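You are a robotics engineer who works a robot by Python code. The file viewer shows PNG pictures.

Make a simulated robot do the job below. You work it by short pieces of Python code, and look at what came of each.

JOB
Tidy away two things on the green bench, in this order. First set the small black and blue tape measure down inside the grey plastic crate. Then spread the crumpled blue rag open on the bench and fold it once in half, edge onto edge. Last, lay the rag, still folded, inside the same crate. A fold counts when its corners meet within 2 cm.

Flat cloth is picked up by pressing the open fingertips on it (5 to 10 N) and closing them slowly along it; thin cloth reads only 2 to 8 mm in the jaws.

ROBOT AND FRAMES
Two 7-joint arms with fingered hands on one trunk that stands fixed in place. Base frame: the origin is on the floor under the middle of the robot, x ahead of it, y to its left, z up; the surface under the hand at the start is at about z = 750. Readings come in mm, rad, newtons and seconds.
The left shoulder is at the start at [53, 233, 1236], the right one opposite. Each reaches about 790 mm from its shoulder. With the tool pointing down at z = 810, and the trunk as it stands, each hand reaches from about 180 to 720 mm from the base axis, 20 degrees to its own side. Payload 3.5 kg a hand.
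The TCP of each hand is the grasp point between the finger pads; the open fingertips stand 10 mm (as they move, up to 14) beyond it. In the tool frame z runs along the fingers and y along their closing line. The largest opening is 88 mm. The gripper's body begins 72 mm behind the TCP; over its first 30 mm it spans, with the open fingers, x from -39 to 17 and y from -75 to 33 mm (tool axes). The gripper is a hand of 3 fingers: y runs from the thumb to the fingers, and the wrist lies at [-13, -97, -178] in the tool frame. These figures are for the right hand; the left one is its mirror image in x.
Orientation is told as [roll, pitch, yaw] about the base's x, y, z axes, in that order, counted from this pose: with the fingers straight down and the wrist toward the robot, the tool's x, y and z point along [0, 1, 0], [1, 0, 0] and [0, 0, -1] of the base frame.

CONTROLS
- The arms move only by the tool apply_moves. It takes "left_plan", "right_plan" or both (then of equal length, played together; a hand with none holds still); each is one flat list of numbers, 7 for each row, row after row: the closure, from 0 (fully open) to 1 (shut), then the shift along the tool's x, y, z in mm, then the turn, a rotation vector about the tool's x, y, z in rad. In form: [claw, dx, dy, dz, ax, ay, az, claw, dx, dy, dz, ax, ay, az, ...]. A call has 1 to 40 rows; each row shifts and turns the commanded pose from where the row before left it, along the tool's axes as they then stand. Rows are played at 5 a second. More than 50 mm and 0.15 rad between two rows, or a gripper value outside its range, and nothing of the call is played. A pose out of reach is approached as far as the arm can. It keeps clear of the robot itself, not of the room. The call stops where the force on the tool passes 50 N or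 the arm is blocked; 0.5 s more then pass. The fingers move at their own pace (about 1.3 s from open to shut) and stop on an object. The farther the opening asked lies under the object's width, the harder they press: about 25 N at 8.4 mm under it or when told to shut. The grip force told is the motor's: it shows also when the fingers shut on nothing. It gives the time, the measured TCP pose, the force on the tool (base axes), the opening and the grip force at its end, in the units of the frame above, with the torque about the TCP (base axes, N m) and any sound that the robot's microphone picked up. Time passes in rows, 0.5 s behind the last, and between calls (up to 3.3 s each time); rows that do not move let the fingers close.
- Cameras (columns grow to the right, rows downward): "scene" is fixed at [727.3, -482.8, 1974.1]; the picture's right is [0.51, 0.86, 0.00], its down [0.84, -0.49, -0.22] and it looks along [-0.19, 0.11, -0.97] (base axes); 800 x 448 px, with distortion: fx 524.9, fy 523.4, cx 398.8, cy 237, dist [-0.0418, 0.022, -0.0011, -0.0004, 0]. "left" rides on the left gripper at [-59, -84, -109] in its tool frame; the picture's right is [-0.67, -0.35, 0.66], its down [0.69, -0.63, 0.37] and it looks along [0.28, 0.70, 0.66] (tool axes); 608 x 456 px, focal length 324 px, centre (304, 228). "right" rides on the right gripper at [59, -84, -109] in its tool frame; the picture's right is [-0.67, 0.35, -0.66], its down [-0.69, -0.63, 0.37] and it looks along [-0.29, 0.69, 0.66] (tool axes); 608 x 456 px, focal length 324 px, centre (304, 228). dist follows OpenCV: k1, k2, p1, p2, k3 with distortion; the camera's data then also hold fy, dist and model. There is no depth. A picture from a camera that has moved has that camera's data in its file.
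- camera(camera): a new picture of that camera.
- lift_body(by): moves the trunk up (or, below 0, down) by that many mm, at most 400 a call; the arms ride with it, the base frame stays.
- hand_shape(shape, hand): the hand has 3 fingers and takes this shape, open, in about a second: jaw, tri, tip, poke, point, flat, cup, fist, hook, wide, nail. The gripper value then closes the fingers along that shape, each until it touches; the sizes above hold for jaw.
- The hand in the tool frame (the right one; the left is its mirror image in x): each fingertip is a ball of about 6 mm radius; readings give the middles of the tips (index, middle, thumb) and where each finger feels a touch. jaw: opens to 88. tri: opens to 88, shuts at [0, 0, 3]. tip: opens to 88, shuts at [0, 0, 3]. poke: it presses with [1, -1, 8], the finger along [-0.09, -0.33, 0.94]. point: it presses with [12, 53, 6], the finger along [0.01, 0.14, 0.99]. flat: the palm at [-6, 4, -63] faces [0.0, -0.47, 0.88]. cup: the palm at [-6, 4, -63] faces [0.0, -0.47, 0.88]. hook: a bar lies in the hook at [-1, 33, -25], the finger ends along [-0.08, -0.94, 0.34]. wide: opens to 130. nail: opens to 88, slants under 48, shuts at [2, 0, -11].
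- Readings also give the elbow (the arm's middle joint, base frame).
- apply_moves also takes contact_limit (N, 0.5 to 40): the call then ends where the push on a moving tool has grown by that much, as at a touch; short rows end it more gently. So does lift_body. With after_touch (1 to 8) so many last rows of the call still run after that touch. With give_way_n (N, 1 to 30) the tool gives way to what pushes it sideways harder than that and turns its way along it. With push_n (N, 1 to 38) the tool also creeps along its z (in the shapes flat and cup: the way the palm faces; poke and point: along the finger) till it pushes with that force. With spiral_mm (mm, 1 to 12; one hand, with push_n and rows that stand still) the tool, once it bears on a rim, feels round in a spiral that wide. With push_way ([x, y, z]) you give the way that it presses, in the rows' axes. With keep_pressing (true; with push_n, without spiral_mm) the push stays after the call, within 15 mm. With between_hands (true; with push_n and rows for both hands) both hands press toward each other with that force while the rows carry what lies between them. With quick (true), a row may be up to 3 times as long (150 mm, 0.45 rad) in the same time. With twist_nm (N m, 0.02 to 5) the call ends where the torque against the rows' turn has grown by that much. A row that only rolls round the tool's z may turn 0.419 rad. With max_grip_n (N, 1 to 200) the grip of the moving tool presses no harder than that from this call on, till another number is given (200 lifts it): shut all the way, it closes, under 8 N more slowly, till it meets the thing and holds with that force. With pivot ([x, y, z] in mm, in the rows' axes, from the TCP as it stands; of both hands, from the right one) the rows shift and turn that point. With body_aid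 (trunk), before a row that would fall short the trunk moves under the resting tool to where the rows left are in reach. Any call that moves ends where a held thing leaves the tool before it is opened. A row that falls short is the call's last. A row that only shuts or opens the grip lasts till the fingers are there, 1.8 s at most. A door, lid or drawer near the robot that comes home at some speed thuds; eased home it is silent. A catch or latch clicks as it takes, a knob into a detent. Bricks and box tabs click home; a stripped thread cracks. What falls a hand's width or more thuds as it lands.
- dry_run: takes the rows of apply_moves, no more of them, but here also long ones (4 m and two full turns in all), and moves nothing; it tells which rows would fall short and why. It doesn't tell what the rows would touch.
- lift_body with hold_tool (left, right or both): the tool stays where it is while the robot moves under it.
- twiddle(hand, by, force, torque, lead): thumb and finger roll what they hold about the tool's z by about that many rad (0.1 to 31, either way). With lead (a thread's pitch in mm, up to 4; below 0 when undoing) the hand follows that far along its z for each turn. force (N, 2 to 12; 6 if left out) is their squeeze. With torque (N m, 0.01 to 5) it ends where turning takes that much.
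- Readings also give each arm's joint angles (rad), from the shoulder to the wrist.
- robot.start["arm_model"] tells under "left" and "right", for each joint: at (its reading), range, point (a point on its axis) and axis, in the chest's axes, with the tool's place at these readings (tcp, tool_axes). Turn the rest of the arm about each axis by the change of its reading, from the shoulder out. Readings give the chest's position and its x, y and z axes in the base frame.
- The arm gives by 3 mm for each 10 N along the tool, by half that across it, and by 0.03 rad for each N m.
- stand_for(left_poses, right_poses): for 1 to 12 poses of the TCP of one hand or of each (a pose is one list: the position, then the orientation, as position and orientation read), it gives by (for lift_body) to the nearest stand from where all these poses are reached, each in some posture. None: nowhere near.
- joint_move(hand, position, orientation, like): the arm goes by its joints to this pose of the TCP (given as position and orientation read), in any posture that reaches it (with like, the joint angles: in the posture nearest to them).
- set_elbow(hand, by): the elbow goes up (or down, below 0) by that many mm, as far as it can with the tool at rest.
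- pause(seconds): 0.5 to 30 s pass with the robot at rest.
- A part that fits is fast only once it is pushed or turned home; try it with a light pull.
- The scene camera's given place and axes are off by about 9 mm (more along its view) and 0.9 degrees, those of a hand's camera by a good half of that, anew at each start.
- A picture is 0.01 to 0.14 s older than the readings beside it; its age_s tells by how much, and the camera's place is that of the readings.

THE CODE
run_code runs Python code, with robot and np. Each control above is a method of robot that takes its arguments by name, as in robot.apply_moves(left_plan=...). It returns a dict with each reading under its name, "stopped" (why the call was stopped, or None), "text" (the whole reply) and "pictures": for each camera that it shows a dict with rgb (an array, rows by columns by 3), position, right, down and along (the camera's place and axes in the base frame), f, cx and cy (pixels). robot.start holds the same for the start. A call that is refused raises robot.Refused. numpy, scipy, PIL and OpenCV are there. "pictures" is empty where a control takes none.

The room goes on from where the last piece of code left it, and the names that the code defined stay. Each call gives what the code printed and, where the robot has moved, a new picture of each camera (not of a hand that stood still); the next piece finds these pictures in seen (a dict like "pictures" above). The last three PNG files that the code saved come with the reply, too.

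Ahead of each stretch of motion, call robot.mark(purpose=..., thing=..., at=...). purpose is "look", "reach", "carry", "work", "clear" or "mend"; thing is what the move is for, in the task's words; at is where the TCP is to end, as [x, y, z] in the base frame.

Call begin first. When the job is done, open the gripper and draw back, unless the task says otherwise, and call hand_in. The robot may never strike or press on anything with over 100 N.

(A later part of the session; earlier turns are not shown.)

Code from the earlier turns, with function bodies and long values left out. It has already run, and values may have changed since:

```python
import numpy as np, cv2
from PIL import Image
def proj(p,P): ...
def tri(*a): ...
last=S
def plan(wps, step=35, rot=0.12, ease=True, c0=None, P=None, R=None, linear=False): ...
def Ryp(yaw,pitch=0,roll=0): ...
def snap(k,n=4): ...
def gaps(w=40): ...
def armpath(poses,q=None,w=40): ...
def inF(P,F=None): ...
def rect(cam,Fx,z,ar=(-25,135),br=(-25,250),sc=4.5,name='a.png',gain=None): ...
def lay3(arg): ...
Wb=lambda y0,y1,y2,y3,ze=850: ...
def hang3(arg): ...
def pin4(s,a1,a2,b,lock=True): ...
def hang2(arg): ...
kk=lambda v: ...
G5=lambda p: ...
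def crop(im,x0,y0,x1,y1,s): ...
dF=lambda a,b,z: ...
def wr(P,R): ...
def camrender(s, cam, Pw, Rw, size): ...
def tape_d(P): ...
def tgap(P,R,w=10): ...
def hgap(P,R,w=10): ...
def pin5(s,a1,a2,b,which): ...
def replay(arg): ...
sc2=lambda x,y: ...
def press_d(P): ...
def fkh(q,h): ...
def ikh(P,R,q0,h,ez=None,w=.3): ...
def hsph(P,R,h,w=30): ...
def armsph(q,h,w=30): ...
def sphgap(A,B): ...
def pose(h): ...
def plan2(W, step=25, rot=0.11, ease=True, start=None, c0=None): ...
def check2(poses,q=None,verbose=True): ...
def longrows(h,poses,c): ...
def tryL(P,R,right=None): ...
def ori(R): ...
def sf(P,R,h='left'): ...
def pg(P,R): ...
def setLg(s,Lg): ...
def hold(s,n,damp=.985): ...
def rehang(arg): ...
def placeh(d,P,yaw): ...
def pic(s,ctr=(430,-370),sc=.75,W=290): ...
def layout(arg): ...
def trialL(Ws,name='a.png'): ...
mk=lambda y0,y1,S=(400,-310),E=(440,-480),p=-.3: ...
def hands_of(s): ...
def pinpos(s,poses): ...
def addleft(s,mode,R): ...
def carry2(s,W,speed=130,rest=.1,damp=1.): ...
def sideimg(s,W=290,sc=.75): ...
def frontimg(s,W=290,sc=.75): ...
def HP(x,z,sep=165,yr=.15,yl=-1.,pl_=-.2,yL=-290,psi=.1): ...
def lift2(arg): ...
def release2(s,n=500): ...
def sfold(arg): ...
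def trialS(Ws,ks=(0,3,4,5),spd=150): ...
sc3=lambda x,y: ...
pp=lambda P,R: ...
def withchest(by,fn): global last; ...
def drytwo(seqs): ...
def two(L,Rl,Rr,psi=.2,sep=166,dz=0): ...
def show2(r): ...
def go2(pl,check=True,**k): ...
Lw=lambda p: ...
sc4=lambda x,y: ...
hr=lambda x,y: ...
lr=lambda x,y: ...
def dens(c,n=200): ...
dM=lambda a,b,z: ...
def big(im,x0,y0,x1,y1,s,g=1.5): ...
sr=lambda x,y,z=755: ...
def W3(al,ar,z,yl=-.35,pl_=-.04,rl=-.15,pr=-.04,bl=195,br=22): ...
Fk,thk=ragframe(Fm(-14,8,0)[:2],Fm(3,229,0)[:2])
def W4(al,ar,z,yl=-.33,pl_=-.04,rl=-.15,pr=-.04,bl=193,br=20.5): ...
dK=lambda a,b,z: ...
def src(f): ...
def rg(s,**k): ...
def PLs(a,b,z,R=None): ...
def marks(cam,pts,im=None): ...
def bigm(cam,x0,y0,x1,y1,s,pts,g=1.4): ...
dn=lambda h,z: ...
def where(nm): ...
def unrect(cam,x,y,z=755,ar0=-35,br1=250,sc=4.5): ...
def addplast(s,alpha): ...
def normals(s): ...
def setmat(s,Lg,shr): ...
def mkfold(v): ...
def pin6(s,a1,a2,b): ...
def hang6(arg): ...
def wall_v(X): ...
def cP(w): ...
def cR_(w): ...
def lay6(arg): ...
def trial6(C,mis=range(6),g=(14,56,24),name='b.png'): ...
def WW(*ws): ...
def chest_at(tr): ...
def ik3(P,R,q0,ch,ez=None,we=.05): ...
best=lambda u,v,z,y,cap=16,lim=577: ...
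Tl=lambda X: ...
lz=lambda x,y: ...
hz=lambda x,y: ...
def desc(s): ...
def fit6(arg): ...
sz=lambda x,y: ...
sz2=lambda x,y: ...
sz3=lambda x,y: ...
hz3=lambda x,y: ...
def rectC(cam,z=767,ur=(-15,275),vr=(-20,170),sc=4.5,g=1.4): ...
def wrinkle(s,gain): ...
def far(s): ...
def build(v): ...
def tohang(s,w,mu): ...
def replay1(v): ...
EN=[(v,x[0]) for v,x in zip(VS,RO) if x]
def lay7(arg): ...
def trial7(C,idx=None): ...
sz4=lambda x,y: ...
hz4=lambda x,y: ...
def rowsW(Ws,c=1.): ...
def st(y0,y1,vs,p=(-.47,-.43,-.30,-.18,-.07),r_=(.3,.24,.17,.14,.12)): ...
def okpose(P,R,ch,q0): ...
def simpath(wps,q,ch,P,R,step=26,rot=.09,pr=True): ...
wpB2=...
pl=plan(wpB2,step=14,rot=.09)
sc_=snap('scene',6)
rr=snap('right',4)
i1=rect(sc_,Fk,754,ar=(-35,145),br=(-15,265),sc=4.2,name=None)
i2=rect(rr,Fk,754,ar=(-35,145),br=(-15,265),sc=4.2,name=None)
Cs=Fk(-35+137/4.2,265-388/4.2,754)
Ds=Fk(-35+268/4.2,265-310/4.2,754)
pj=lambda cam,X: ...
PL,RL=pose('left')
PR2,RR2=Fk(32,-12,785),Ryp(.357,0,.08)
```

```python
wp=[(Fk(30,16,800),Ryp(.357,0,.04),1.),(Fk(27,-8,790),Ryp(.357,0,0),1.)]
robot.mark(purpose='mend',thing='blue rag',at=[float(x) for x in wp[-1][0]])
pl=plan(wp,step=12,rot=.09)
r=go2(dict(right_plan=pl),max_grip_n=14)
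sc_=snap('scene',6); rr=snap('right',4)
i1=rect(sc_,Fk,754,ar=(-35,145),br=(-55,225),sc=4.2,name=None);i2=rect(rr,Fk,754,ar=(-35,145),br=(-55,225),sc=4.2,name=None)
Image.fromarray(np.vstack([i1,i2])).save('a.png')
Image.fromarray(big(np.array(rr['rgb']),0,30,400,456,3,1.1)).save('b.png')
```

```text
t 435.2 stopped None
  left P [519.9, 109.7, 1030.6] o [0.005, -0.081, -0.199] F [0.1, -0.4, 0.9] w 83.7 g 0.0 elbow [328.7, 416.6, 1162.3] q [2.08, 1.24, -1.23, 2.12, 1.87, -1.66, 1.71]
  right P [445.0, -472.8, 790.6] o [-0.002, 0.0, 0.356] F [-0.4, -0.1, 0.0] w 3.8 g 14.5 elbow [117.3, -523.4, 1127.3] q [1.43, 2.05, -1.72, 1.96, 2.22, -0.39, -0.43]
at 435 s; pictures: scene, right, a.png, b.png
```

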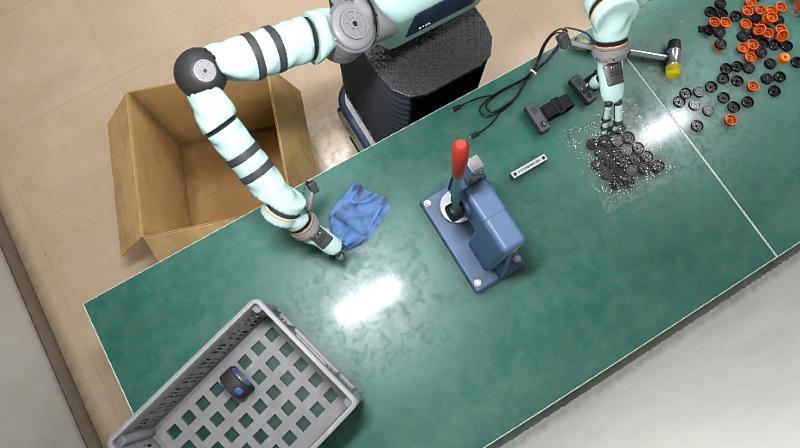

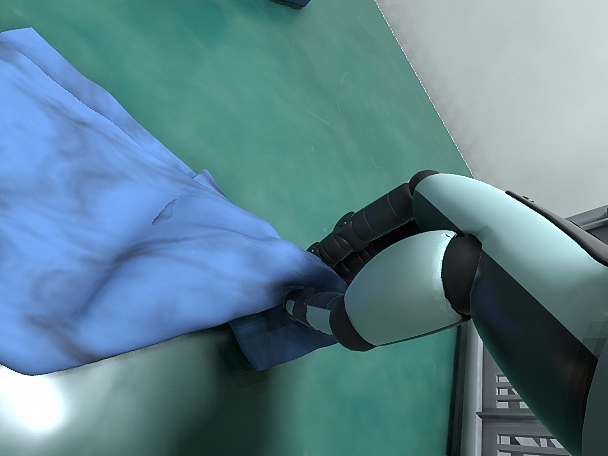

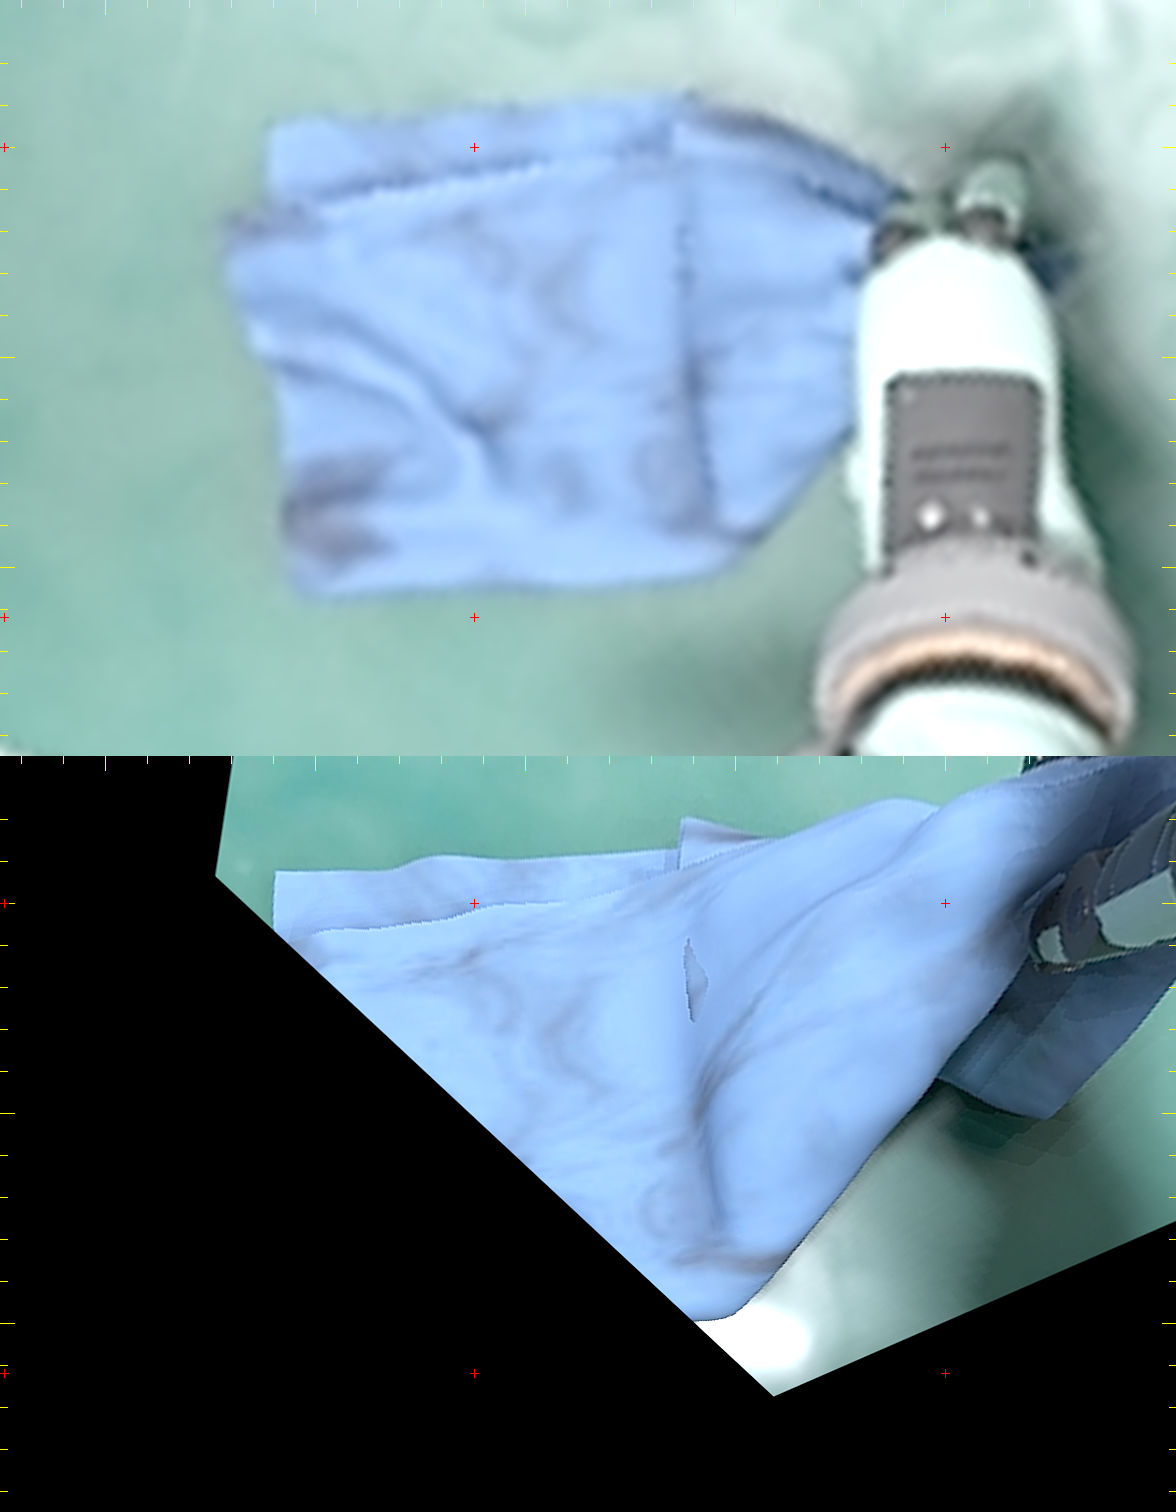

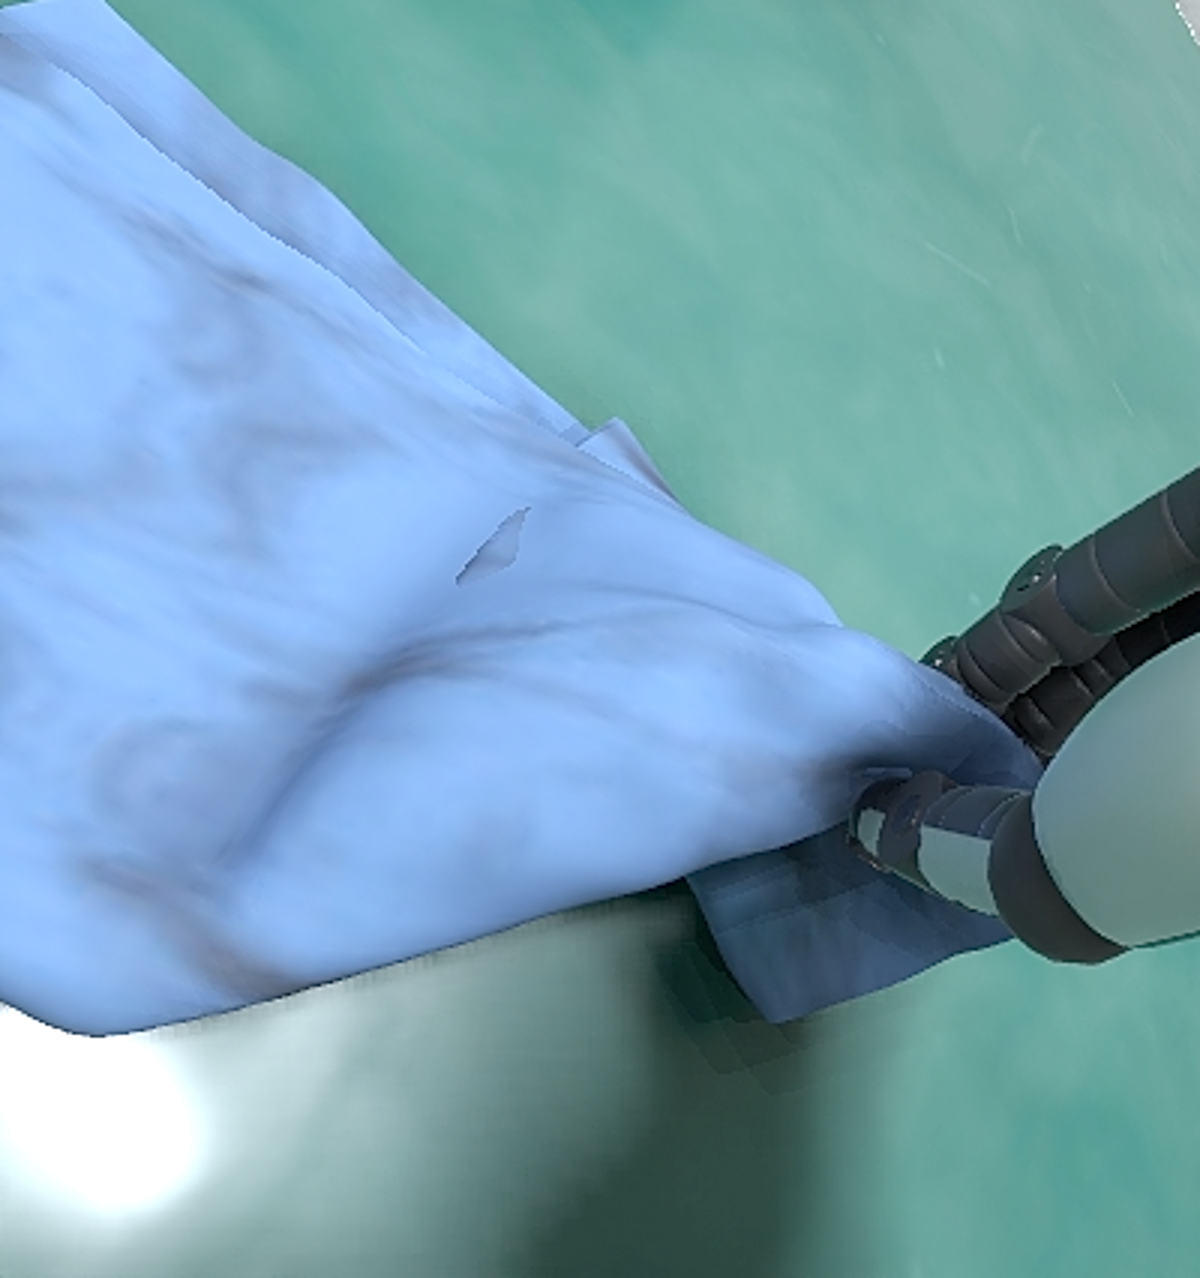

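```python
src(trial7)
print(type(EN),len(EN));print(EN[0] if not hasattr(EN[0],'shape') else EN[0].shape)
import types
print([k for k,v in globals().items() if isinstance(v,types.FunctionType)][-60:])
```

```text
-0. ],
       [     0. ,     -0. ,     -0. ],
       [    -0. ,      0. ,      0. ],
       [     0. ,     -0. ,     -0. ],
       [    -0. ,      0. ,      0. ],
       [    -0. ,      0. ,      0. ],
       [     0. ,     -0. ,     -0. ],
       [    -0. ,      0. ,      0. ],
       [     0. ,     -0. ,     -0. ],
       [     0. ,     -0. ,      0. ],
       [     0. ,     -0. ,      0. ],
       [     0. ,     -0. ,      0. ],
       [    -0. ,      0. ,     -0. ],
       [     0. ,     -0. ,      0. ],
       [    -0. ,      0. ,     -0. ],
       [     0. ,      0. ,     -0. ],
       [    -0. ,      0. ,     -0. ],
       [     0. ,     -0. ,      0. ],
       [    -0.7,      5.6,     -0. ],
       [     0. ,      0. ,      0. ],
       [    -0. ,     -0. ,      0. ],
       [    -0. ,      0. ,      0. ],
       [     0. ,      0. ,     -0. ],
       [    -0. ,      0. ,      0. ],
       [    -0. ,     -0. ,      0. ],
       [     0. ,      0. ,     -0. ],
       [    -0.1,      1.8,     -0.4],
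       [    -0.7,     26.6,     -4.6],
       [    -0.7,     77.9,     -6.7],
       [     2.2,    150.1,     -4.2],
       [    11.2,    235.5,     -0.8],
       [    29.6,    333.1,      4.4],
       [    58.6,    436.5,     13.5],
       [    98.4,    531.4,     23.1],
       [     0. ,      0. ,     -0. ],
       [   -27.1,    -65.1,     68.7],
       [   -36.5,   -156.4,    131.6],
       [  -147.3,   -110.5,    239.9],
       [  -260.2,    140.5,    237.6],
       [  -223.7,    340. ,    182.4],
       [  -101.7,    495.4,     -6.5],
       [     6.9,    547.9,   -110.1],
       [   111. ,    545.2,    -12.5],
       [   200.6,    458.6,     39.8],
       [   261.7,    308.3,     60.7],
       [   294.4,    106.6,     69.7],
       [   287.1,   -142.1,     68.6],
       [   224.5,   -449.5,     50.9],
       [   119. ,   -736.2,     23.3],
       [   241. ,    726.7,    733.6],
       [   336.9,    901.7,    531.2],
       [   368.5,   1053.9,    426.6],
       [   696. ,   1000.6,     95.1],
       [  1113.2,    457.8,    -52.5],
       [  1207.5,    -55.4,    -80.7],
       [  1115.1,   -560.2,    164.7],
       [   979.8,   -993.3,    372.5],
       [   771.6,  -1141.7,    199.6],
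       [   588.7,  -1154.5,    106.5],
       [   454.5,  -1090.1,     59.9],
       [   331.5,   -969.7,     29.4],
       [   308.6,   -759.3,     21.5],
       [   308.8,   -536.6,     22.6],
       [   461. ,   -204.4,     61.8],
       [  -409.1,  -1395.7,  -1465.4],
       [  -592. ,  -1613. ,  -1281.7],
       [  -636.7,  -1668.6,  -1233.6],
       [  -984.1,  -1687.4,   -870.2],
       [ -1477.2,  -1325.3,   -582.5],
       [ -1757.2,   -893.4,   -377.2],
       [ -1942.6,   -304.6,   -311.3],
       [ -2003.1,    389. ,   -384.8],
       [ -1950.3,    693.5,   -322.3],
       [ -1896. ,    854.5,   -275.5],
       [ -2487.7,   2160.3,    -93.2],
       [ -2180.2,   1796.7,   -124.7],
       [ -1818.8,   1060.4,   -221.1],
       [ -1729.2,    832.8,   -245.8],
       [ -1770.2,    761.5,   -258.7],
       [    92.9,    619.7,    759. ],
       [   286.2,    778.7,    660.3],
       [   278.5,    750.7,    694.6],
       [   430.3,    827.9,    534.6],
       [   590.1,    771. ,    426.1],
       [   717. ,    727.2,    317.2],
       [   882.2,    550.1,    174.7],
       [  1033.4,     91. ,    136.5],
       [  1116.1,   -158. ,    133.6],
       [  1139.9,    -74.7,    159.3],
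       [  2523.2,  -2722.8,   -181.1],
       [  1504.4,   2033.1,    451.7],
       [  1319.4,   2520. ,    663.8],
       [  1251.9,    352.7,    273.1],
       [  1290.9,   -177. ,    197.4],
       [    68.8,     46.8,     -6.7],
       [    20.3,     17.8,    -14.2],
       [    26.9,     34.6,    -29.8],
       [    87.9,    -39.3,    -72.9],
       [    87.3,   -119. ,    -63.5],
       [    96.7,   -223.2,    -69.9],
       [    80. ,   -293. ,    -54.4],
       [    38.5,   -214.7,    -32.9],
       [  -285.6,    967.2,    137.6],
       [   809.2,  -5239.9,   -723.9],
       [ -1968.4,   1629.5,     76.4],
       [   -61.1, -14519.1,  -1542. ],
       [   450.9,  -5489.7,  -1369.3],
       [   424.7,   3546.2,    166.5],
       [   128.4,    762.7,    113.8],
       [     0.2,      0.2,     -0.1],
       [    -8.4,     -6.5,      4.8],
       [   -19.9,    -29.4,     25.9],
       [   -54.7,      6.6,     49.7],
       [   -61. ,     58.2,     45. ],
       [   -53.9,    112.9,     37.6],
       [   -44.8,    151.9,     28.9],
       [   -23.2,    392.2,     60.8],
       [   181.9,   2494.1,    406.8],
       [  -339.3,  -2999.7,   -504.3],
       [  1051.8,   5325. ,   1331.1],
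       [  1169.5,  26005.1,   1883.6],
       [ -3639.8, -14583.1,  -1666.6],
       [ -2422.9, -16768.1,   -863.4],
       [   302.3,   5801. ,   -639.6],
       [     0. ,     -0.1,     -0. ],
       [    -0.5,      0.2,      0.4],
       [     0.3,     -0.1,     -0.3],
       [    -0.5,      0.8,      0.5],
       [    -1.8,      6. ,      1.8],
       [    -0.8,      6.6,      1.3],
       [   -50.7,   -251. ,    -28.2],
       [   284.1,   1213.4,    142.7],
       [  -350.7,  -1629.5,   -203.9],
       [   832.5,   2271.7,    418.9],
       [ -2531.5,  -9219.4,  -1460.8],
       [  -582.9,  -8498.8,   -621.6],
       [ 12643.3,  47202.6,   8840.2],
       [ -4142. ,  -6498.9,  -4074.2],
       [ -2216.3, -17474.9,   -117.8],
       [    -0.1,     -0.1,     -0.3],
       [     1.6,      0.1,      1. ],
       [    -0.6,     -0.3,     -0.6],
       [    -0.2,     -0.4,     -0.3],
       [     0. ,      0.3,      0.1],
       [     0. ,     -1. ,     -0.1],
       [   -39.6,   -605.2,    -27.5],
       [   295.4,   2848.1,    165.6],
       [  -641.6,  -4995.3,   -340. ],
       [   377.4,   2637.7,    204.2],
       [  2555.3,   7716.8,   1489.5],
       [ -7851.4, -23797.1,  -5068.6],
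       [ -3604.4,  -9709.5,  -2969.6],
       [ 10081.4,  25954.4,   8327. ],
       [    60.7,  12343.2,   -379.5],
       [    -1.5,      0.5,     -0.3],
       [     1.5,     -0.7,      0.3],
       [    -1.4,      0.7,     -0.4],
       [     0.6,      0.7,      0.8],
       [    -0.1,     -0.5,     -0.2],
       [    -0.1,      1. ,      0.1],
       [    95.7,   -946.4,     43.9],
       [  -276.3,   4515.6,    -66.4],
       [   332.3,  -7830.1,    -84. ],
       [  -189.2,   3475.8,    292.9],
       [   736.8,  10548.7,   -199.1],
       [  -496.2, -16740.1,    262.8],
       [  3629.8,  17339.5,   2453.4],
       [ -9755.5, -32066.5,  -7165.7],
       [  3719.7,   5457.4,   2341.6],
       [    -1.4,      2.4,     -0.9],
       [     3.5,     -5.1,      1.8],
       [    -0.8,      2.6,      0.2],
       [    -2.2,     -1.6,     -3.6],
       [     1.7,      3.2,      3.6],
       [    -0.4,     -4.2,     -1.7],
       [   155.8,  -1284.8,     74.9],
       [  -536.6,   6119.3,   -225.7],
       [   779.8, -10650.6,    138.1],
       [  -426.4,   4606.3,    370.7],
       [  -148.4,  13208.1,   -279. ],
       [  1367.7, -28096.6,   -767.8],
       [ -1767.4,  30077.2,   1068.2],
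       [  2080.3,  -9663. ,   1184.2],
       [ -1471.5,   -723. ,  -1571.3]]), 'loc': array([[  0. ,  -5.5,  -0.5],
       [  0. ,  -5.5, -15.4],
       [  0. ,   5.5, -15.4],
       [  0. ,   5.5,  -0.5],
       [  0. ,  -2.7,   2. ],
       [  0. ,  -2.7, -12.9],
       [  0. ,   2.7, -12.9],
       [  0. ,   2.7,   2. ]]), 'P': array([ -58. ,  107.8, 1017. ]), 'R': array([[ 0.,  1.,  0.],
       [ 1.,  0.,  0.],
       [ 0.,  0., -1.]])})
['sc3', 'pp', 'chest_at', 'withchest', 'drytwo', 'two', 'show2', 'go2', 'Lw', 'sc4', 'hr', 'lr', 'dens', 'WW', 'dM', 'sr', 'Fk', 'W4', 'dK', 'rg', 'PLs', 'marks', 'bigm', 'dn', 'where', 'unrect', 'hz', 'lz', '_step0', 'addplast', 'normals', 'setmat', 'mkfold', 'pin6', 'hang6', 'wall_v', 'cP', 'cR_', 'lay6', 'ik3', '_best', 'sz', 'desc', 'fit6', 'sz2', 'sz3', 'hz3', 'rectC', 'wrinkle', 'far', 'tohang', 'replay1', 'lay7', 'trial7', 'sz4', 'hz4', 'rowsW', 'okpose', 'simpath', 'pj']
at 435 s; pictures: none, as the robot has not moved
```

```python
for f in (trial7,lay7,wrinkle,far,tohang,mkfold,addplast,setmat): src(f)
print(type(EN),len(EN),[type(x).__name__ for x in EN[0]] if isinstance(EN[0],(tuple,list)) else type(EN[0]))
```

```text
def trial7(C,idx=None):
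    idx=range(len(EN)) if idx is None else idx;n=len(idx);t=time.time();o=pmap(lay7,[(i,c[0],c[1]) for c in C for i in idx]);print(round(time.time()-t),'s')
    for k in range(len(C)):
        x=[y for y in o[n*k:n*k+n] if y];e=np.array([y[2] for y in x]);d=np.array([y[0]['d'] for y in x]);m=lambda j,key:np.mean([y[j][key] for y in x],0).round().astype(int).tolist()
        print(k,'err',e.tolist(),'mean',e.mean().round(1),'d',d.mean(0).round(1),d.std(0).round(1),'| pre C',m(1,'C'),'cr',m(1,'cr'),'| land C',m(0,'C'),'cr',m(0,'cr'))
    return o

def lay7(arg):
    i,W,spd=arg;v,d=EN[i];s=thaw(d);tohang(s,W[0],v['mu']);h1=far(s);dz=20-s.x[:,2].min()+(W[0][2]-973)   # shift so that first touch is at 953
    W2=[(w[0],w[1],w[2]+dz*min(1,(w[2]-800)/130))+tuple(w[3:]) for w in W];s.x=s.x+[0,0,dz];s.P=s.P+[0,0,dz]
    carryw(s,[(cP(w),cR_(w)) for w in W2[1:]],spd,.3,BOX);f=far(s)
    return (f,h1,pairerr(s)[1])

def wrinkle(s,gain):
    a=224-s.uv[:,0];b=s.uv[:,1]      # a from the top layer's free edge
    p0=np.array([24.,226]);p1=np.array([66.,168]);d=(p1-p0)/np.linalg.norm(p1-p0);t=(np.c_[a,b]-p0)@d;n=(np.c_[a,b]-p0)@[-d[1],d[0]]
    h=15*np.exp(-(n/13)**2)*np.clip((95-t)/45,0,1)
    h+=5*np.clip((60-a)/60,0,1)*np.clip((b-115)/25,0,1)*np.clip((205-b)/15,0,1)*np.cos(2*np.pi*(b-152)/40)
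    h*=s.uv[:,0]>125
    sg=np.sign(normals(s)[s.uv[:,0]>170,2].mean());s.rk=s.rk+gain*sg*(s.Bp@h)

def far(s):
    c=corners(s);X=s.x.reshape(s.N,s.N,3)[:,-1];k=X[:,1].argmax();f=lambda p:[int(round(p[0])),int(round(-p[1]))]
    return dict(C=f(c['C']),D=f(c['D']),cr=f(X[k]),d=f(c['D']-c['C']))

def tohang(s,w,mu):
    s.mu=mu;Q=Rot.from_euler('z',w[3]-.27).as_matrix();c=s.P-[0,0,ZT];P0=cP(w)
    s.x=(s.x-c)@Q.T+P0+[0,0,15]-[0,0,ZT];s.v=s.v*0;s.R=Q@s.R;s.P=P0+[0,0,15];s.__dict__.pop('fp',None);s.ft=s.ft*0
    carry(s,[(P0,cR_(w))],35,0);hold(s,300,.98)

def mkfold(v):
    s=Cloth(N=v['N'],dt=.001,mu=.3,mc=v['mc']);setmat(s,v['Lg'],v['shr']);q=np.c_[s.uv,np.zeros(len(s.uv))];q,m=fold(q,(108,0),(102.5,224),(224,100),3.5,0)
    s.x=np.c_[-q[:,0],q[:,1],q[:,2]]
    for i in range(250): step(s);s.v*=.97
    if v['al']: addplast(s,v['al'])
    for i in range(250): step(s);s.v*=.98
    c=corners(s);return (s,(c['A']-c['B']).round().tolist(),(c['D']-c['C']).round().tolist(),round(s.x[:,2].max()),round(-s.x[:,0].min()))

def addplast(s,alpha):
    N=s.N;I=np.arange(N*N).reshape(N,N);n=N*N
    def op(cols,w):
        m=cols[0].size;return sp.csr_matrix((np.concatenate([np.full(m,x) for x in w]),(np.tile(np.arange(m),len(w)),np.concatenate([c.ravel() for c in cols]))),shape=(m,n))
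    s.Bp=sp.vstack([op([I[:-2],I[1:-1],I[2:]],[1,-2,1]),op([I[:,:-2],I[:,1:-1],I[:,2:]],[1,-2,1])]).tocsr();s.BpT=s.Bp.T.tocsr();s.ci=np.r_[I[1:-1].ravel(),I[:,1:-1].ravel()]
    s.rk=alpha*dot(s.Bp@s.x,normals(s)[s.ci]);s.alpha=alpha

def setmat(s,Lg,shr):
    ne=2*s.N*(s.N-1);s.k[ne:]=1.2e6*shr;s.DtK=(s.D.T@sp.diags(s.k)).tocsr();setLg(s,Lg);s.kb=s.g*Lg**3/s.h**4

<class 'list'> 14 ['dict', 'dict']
at 435 s; pictures: none, as the robot has not moved
```

```python
import linecache
src(src)
ks=[k for k in linecache.cache if k.startswith('code')]
print(len(ks),ks[-5:])
hits=[k for k in ks if any('push_n' in l for l in linecache.cache[k][2])]
print(hits)
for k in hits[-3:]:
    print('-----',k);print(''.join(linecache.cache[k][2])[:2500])
```

```text
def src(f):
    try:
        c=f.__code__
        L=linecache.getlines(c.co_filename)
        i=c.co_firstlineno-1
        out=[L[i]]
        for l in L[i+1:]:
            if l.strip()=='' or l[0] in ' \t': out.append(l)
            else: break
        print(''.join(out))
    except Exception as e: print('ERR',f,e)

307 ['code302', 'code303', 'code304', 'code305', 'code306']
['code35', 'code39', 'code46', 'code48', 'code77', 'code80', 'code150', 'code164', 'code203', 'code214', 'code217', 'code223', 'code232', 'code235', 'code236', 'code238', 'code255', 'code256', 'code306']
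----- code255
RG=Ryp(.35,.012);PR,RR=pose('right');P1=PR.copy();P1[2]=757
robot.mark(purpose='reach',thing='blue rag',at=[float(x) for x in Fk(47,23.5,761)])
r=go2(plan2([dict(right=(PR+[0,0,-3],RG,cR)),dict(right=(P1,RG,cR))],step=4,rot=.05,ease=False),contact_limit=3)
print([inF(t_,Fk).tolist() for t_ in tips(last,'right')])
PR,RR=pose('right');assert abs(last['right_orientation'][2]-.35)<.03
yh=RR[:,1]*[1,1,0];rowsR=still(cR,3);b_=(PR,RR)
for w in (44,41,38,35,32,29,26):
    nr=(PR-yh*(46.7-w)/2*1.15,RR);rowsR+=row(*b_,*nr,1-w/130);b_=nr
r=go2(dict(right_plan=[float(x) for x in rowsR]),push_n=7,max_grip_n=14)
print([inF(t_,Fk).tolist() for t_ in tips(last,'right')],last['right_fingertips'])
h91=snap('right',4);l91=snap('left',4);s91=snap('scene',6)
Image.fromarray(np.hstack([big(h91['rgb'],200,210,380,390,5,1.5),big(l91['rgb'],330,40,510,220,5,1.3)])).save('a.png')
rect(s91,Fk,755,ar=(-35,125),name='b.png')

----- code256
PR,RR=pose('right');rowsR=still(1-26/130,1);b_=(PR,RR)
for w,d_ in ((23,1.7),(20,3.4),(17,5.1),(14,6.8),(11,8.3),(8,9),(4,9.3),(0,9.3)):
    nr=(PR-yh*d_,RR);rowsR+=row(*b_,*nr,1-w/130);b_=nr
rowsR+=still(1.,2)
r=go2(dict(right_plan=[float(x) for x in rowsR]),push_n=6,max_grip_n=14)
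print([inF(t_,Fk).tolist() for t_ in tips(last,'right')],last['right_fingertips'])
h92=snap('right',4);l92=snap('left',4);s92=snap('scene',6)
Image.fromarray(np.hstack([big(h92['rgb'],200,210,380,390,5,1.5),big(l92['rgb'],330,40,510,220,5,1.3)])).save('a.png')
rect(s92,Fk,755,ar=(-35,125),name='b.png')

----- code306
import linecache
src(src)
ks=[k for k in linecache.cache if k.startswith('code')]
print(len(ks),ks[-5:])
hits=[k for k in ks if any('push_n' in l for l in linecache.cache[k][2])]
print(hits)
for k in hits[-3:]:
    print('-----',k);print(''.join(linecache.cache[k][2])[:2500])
at 435 s; pictures: none, as the robot has not moved
```

```python
PL,RL=pose('left');PR,RR=pose('right')
cL=.34
Wl=[((440,-20,1025),Ryp(-.42,-.06,0),.1),((385,-110,1010),Ryp(-.42,-.06,0),.2),((372,-175,960),Ryp(-.4,-.03,-.05),.3),((366,-265,880),Ryp(-.35,-.03,-.15),cL),(Fk(34,128,812),Ryp(-.28,-.05,-.2),cL)]
pl2=plan2([{'left':(np.array(p,float),R_,c_),'right':(PR,RR,1.)} for p,R_,c_ in Wl],c0={'left':0.,'right':1.},step=28)
o,qq=check2(plan2.poses)
print(len(pl2['left_plan'])//7);print(robot.dry_run(left_plan=pl2['left_plan'])['text'])
for yaw in (-.1,-.2,-.28):
  for roll in (-.13,-.2,-.28):
    W2=Wl[:-1]+[(Fk(34,128,812),Ryp(yaw,-.05,roll),cL),(Fk(30,126,758),Ryp(yaw,-.05,roll),cL)]
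    p_=plan2([{'left':(np.array(p,float),R_,c_)} for p,R_,c_ in W2],c0={'left':0.},step=28)
    print(yaw,roll,robot.dry_run(**p_)['text'][:200].replace('\n',' | '))
```

```text
ik,Lpress,Robst,LR [(0, 198, 127, 350), (0, 187, 127, 326), (0, 166, 127, 303), (0, 143, 127, 280), (0, 119, 127, 257), (0, 96, 127, 234), (0, 77, 127, 208), (0, 65, 127, 181), (0, 56, 127, 156), (0, 52, 127, 134), (0, 51, 127, 116), (0, 55, 127, 100), (0, 57, 127, 87), (0, 58, 127, 78), (0, 63, 127, 74), (0, 71, 127, 74), (0, 81, 127, 80), (0, 90, 127, 77), (0, 85, 127, 77), (0, 87, 127, 85), (0, 94, 127, 73), (0, 101, 127, 60)] 
 elbows {'left': [320.0, 6.0, 1050.0], 'right': [121.0, -524.0, 1130.0]} {'left': [2.12, -0.33, -1.53, 1.01, 1.4, -1.34, 2.17], 'right': [1.43, 2.04, -1.73, 1.95, 2.23, -0.39, -0.44]}
22
left hand would fall short: row 19, 20, 21, 22 (row 19: the arm would meet the robot's body; short by 9.0 mm and 0.0 rad; no clear posture reaches the last pose from here; it does with the tool turned by [-0.506, 0.14, -0.035] rad about the base axes; with body_aid the robot looks for a place from which the rows are in reach)
left fingertips at the last pose, as now bent (base frame): [[437.0, -367.0, 815.0], [440.0, -353.0, 810.0], [342.0, -334.0, 810.0]]
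-0.1 -0.13 left hand would fall short: row 19, 20, 21 (row 19: the arm would meet the robot's body; short by 32.0 mm and 0.07 rad; no clear posture reaches the last pose from here; with body_aid the robot looks 
-0.1 -0.2 left hand would fall short: row 19, 20, 21 (row 19: the arm would meet the robot's body; short by 32.0 mm and 0.07 rad; no clear posture reaches the last pose from here; it does with the tool turned b
-0.1 -0.28 left hand would fall short: row 19, 20, 21 (row 19: the arm would meet the robot's body; short by 21.0 mm and 0.052 rad; no clear posture reaches the last pose from here; it does with the tool turned 
-0.2 -0.13 left hand would fall short: row 19, 20, 21 (row 19: the arm would meet the robot's body; short by 32.0 mm and 0.035 rad; no clear posture reaches the last pose from here; it does with the tool turned 
-0.2 -0.2 left hand would fall short: row 19, 20, 21 (row 19: the arm would meet the robot's body; short by 21.0 mm and 0.035 rad; no clear posture reaches the last pose from here; it does with the tool turned 
-0.2 -0.28 left hand would fall short: row 19, 20, 21 (row 19: the arm would meet the robot's body; short by 21.0 mm and 0.035 rad; no clear posture reaches the last pose from here; it does with the tool turned 
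-0.28 -0.13 left hand would fall short: row 19, 20, 21, 22 (row 19: the arm would meet the robot's body; short by 21.0 mm and 0.017 rad; no clear posture reaches the last pose from here; it does with the tool tur
-0.28 -0.2 left hand would fall short: row 19, 20, 21 (row 19: the arm would meet the robot's body; short by 21.0 mm and 0.017 rad; no clear posture reaches the last pose from here; it does with the tool turned 
-0.28 -0.28 left hand would fall short: row 19, 20, 21 (row 19: the arm would meet the robot's body; short by 11.0 mm and 0.017 rad; no clear posture reaches the last pose from here; it does with the tool turned
at 435 s; pictures: scene
```

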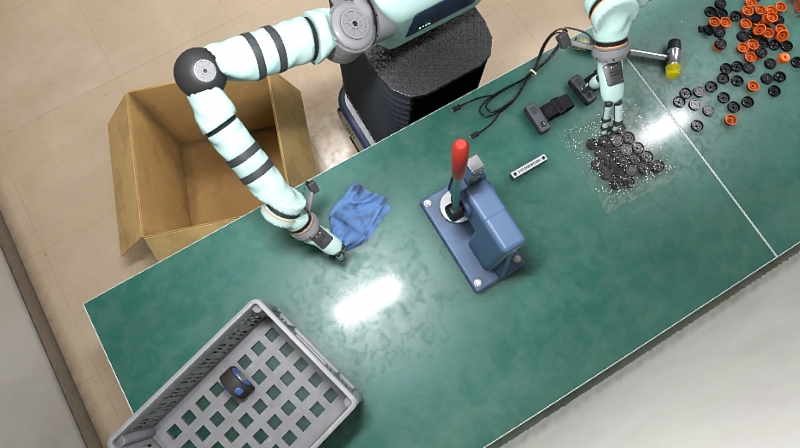

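```python
def tryL(P,yaw,roll,pitch=-.05):
    P=np.array(P,float)
    W2=Wl[:3]+[((P[0]-15,P[1]+35,875),Ryp(yaw-.05,-.03,roll),cL),(P+[0,0,45],Ryp(yaw,pitch,roll),cL),(P,Ryp(yaw,pitch,roll),cL),(P+Ryp(yaw,0,0)[:,1]*-30,Ryp(yaw,pitch,roll),cL)]
    p_=plan2([{'left':(np.array(p,float),R_,c_)} for p,R_,c_ in W2],c0={'left':0.},step=32)
    t=robot.dry_run(**p_)['text'];o,_=check2({'left':plan2.poses['left'],'right':[(PR+(P-Fk(30,126,758))*[1,1,0],RR)]*len(plan2.poses['left'])},verbose=False);o=np.array(o)
    import re
    return ('ok' if 'every row' in t else re.search(r'short by [\d.]+',t).group(0)[9:]),int(o[:,1].min()),int(o[:,3].min())
for a,b in ((30,170),(30,190),(30,210),(45,190),(45,210),(15,190),(60,230)):
    print((a,b),Fk(a,b,758).round(),[(yaw,roll,tryL(Fk(a,b,758),yaw,roll)) for yaw in (-.05,-.25) for roll in (-.1,-.2)])
```

```text
(30, 170) [ 379. -307.  758.] [(-0.05, -0.1, ('30.0', 51, 24)), (-0.05, -0.2, ('30.0', 50, 33)), (-0.25, -0.1, ('29.0', 51, 44)), (-0.25, -0.2, ('11.0', 51, 53))]
(30, 190) [ 372. -288.  758.] [(-0.05, -0.1, ('9.0', 40, 24)), (-0.05, -0.2, ('33.0', 38, 34)), (-0.25, -0.1, ('22.0', 44, 44)), (-0.25, -0.2, ('ok', 42, 53))]
(30, 210) [ 365. -269.  758.] [(-0.05, -0.1, ('31.0', 34, 25)), (-0.05, -0.2, ('20.0', 33, 33)), (-0.25, -0.1, ('ok', 37, 45)), (-0.25, -0.2, ('ok', 35, 53))]
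(45, 190) [ 358. -293.  758.] [(-0.05, -0.1, ('32.0', 51, 24)), (-0.05, -0.2, ('30.0', 51, 33)), (-0.25, -0.1, ('9.0', 51, 44)), (-0.25, -0.2, ('10.0', 51, 53))]
(45, 210) [ 351. -274.  758.] [(-0.05, -0.1, ('29.0', 49, 24)), (-0.05, -0.2, ('11.0', 48, 34)), (-0.25, -0.1, ('30.0', 51, 44)), (-0.25, -0.2, ('ok', 50, 51))]
(15, 190) [ 386. -283.  758.] [(-0.05, -0.1, ('20.0', 28, 23)), (-0.05, -0.2, ('11.0', 26, 34)), (-0.25, -0.1, ('10.0', 32, 44)), (-0.25, -0.2, ('ok', 30, 53))]
(60, 230) [ 330. -261.  758.] [(-0.05, -0.1, ('20.0', 51, 14)), (-0.05, -0.2, ('30.0', 51, 23)), (-0.25, -0.1, ('9.0', 51, 30)), (-0.25, -0.2, ('ok', 51, 32))]
at 435 s; pictures: scene
```

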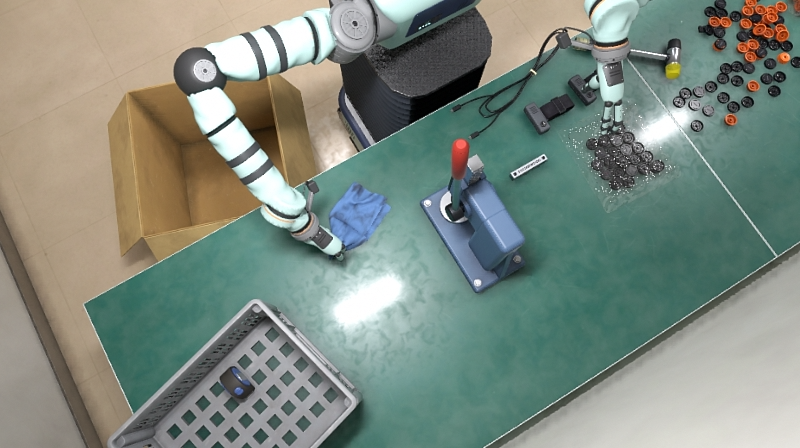

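```python
import re
def mkF(Cxy,psi):
    e1=np.array([np.cos(psi),np.sin(psi),0]);e2=np.array([-np.sin(psi),np.cos(psi),0]);o=np.array([Cxy[0],Cxy[1],0.])
    return lambda a,b,z: o-e1*a+e2*(b-224)+[0,0,z]
def tryL2(F_,psi,rel,roll,pitch=-.05):
    yaw=psi-rel;P=F_(36,192,758)
    W2=[((440,-20,1025),Ryp(-.42,-.06,0),.1),((385,-110,1010),Ryp(-.42,-.06,0),.2),((372,-165,955),Ryp((-.4+yaw)/2,-.03,-.05),.3),((P[0]-8,P[1]+25,870),Ryp(yaw,-.03,roll),cL),(P+[0,0,45],Ryp(yaw,pitch,roll),cL),(P,Ryp(yaw,pitch,roll),cL),(P+Ryp(yaw,0,0)[:,1]*-30,Ryp(yaw,pitch,roll),cL)]
    p_=plan2([{'left':(np.array(p,float),R_,c_)} for p,R_,c_ in W2],c0={'left':0.},step=32)
    t=robot.dry_run(**p_)['text'];o,_=check2({'left':plan2.poses['left'],'right':[(F_(35,58,800),Ryp(psi,0,.1))]*len(plan2.poses['left'])},verbose=False);o=np.array(o)
    return ('ok' if 'every row' in t else re.search(r'short by [\d.]+',t).group(0)[9:]),int(o[:,1].min()),int(o[:,3].min())
def landW(F_,psi,a=38,b0=178,pit=0.):
    return [(F_(a,b0+d,z),Ryp(psi+dy,pit*k,ro),1.) for d,z,dy,ro,k in ((0,940,.1,.3,1),(0,914,.1,.3,1),(-12,898,.09,.27,1),(-35,875,.07,.22,.8),(-65,845,.04,.17,.5),(-95,818,.01,.12,.2),(-120,800,0,.1,0))]
def tryR(F_,psi,pit=0.):
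    Wd=landW(F_,psi,pit=pit);up=[(PR+[-8,20,55],Ryp(.3,0,.1),1.),((PR+Wd[0][0])/2*[1,1,0]+[0,0,925],Ryp((.357+psi)/2,pit/2,.2),1.)]
    pl=plan(up+Wd,step=30,rot=.1);t=robot.dry_run(right_plan=pl)['text']
    o,q_=armpath(plan.poses);return ('ok' if 'every row' in t else t[:150]),min(x[1] for x in o),min(gaps(10))
for Cxy,psi in (((400,-235),0.),((400,-235),.15),((405,-255),0.),((410,-255),.12),((395,-220),.1),((420,-275),0.)):
    F_=mkF(Cxy,psi);print(Cxy,psi,'L',[(rel,roll,tryL2(F_,psi,rel,roll)) for rel in (.35,.55) for roll in (-.05,-.15)],'R',tryR(F_,psi),tryR(F_,psi,.15))
```

```text
(400, -235) 0.0 L [(0.35, -0.05, ('ok', 40, 21)), (0.35, -0.15, ('ok', 38, 31)), (0.55, -0.05, ('ok', 44, 43)), (0.55, -0.15, ('ok', 42, 52))] R ('right hand would fall short: row 9, 10, 11 (row 9: joint 4 at its end (1 is at the shoulder); short by 20.0 mm and 0.017 rad; another posture of the a', 198, 110) ('right hand would fall short: row 11, 13 (row 11: joint 2, 4 at its end (1 is at the shoulder); short by 20.0 mm and 0.0 rad; another posture of the ar', 185, 105)
(400, -235) 0.15 L [(0.35, -0.05, ('33.0', 36, 21)), (0.35, -0.15, ('ok', 34, 32)), (0.55, -0.05, ('ok', 40, 43)), (0.55, -0.15, ('ok', 38, 52))] R ('right hand would fall short: row 10 (row 10: joint 4 at its end (1 is at the shoulder); short by 8.0 mm and 0.017 rad; another posture of the arm reac', 204, 105) ('ok', 182, 99)
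(405, -255) 0.0 L [(0.35, -0.05, ('32.0', 49, 21)), (0.35, -0.15, ('ok', 47, 31)), (0.55, -0.05, ('ok', 52, 43)), (0.55, -0.15, ('ok', 52, 52))] R ('right hand would fall short: row 9, 10, 11 (row 9: joint 4 at its end (1 is at the shoulder); short by 8.0 mm and 0.017 rad; another posture of the ar', 213, 123) ('ok', 197, 119)
(410, -255) 0.12 L [(0.35, -0.05, ('29.0', 45, 21)), (0.35, -0.15, ('11.0', 42, 31)), (0.55, -0.05, ('32.0', 50, 43)), (0.55, -0.15, ('ok', 47, 52))] R ('ok', 212, 116) ('ok', 188, 109)
(395, -220) 0.1 L [(0.35, -0.05, ('ok', 34, 21)), (0.35, -0.15, ('ok', 33, 31)), (0.55, -0.05, ('ok', 37, 43)), (0.55, -0.15, ('ok', 35, 52))] R ('right hand would fall short: row 10, 11, 12 (row 10: joint 2, 4 at its end (1 is at the shoulder); short by 25.0 mm and 0.017 rad; another posture of ', 191, 99) ('right hand would fall short: row 13 (row 13: joint 2, 4 at its end (1 is at the shoulder); short by 28.0 mm and 0.052 rad; another posture of the arm ', 178, 93)
(420, -275) 0.0 L [(0.35, -0.05, ('28.0', 51, 21)), (0.35, -0.15, ('20.0', 51, 31)), (0.55, -0.05, ('11.0', 51, 43)), (0.55, -0.15, ('ok', 51, 52))] R ('ok', 220, 128) ('ok', 197, 122)
at 435 s; pictures: scene
```

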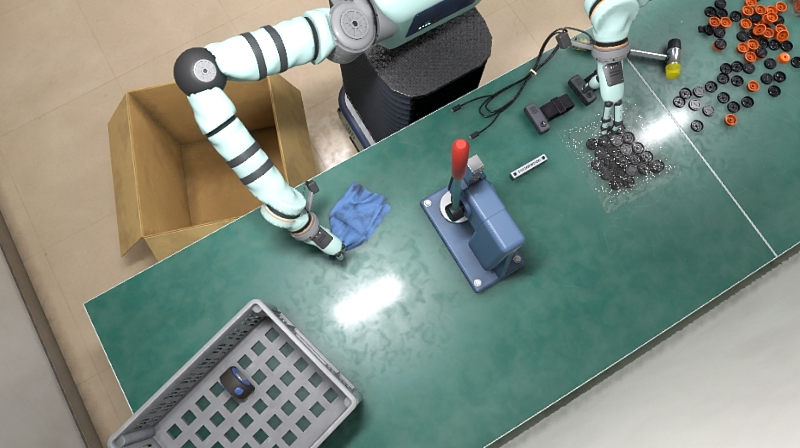

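```python
F5=mkF((402,-243),.08);PR,RR=pose('right')
up=[(PR+[-14,30,62],Ryp(.33,.02,.1),1.),(np.r_[(PR[:2]+F5(36,180,0)[:2])/2+[0,8],935],Ryp(.22,.1,.22),1.),(F5(36,178,943),Ryp(.1,.17,.3),1.),(F5(36,181,915),Ryp(.1,.17,.3),1.)]
pl=plan(up,step=22,rot=.09);t=robot.dry_run(right_plan=pl)['text'];print(len(pl)//7,t);o,q_=armpath(plan.poses);print(min(x[1] for x in o),min(gaps(10)),q_.round(2))
if 'every row is in reach' in t:
    robot.mark(purpose='mend',thing='blue rag',at=[float(x) for x in up[-1][0]])
    r=go2(dict(right_plan=pl),max_grip_n=14)
    sc_=snap('scene',4); rr=snap('right',4)
    Image.fromarray(cv2.resize(np.array(sc_['rgb'])[120:260,310:470],None,fx=6,fy=6,interpolation=cv2.INTER_CUBIC)).save('a.png')
    Image.fromarray(big(np.array(rr['rgb']),0,156,400,456,3,1.1)).save('b.png')
```

```text
15 every row is in reach
right fingertips at the last pose, as now bent (base frame): [[374.0, -283.0, 913.0], [374.0, -296.0, 910.0], [364.0, -288.0, 915.0]]
185 106 [ 0.7  2.5 -0.6  2.5  2.6 -0.4  0.3]
t 438.7 stopped None
  left P [518.1, 110.8, 1029.6] o [0.005, -0.083, -0.199] F [0.7, -0.1, -0.3] w 83.7 g 0.1 elbow [328.7, 416.6, 1162.3] q [2.08, 1.24, -1.23, 2.12, 1.87, -1.66, 1.71]
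  right P [369.1, -287.2, 915.2] o [0.307, 0.174, 0.103] F [0.1, 0.2, 0.1] w 3.8 g 13.6 elbow [65.3, -489.9, 1189.5] q [1.14, 2.31, -0.9, 2.52, 2.17, -0.74, 0.82]
at 439 s; pictures: scene, right, a.png, b.png
```

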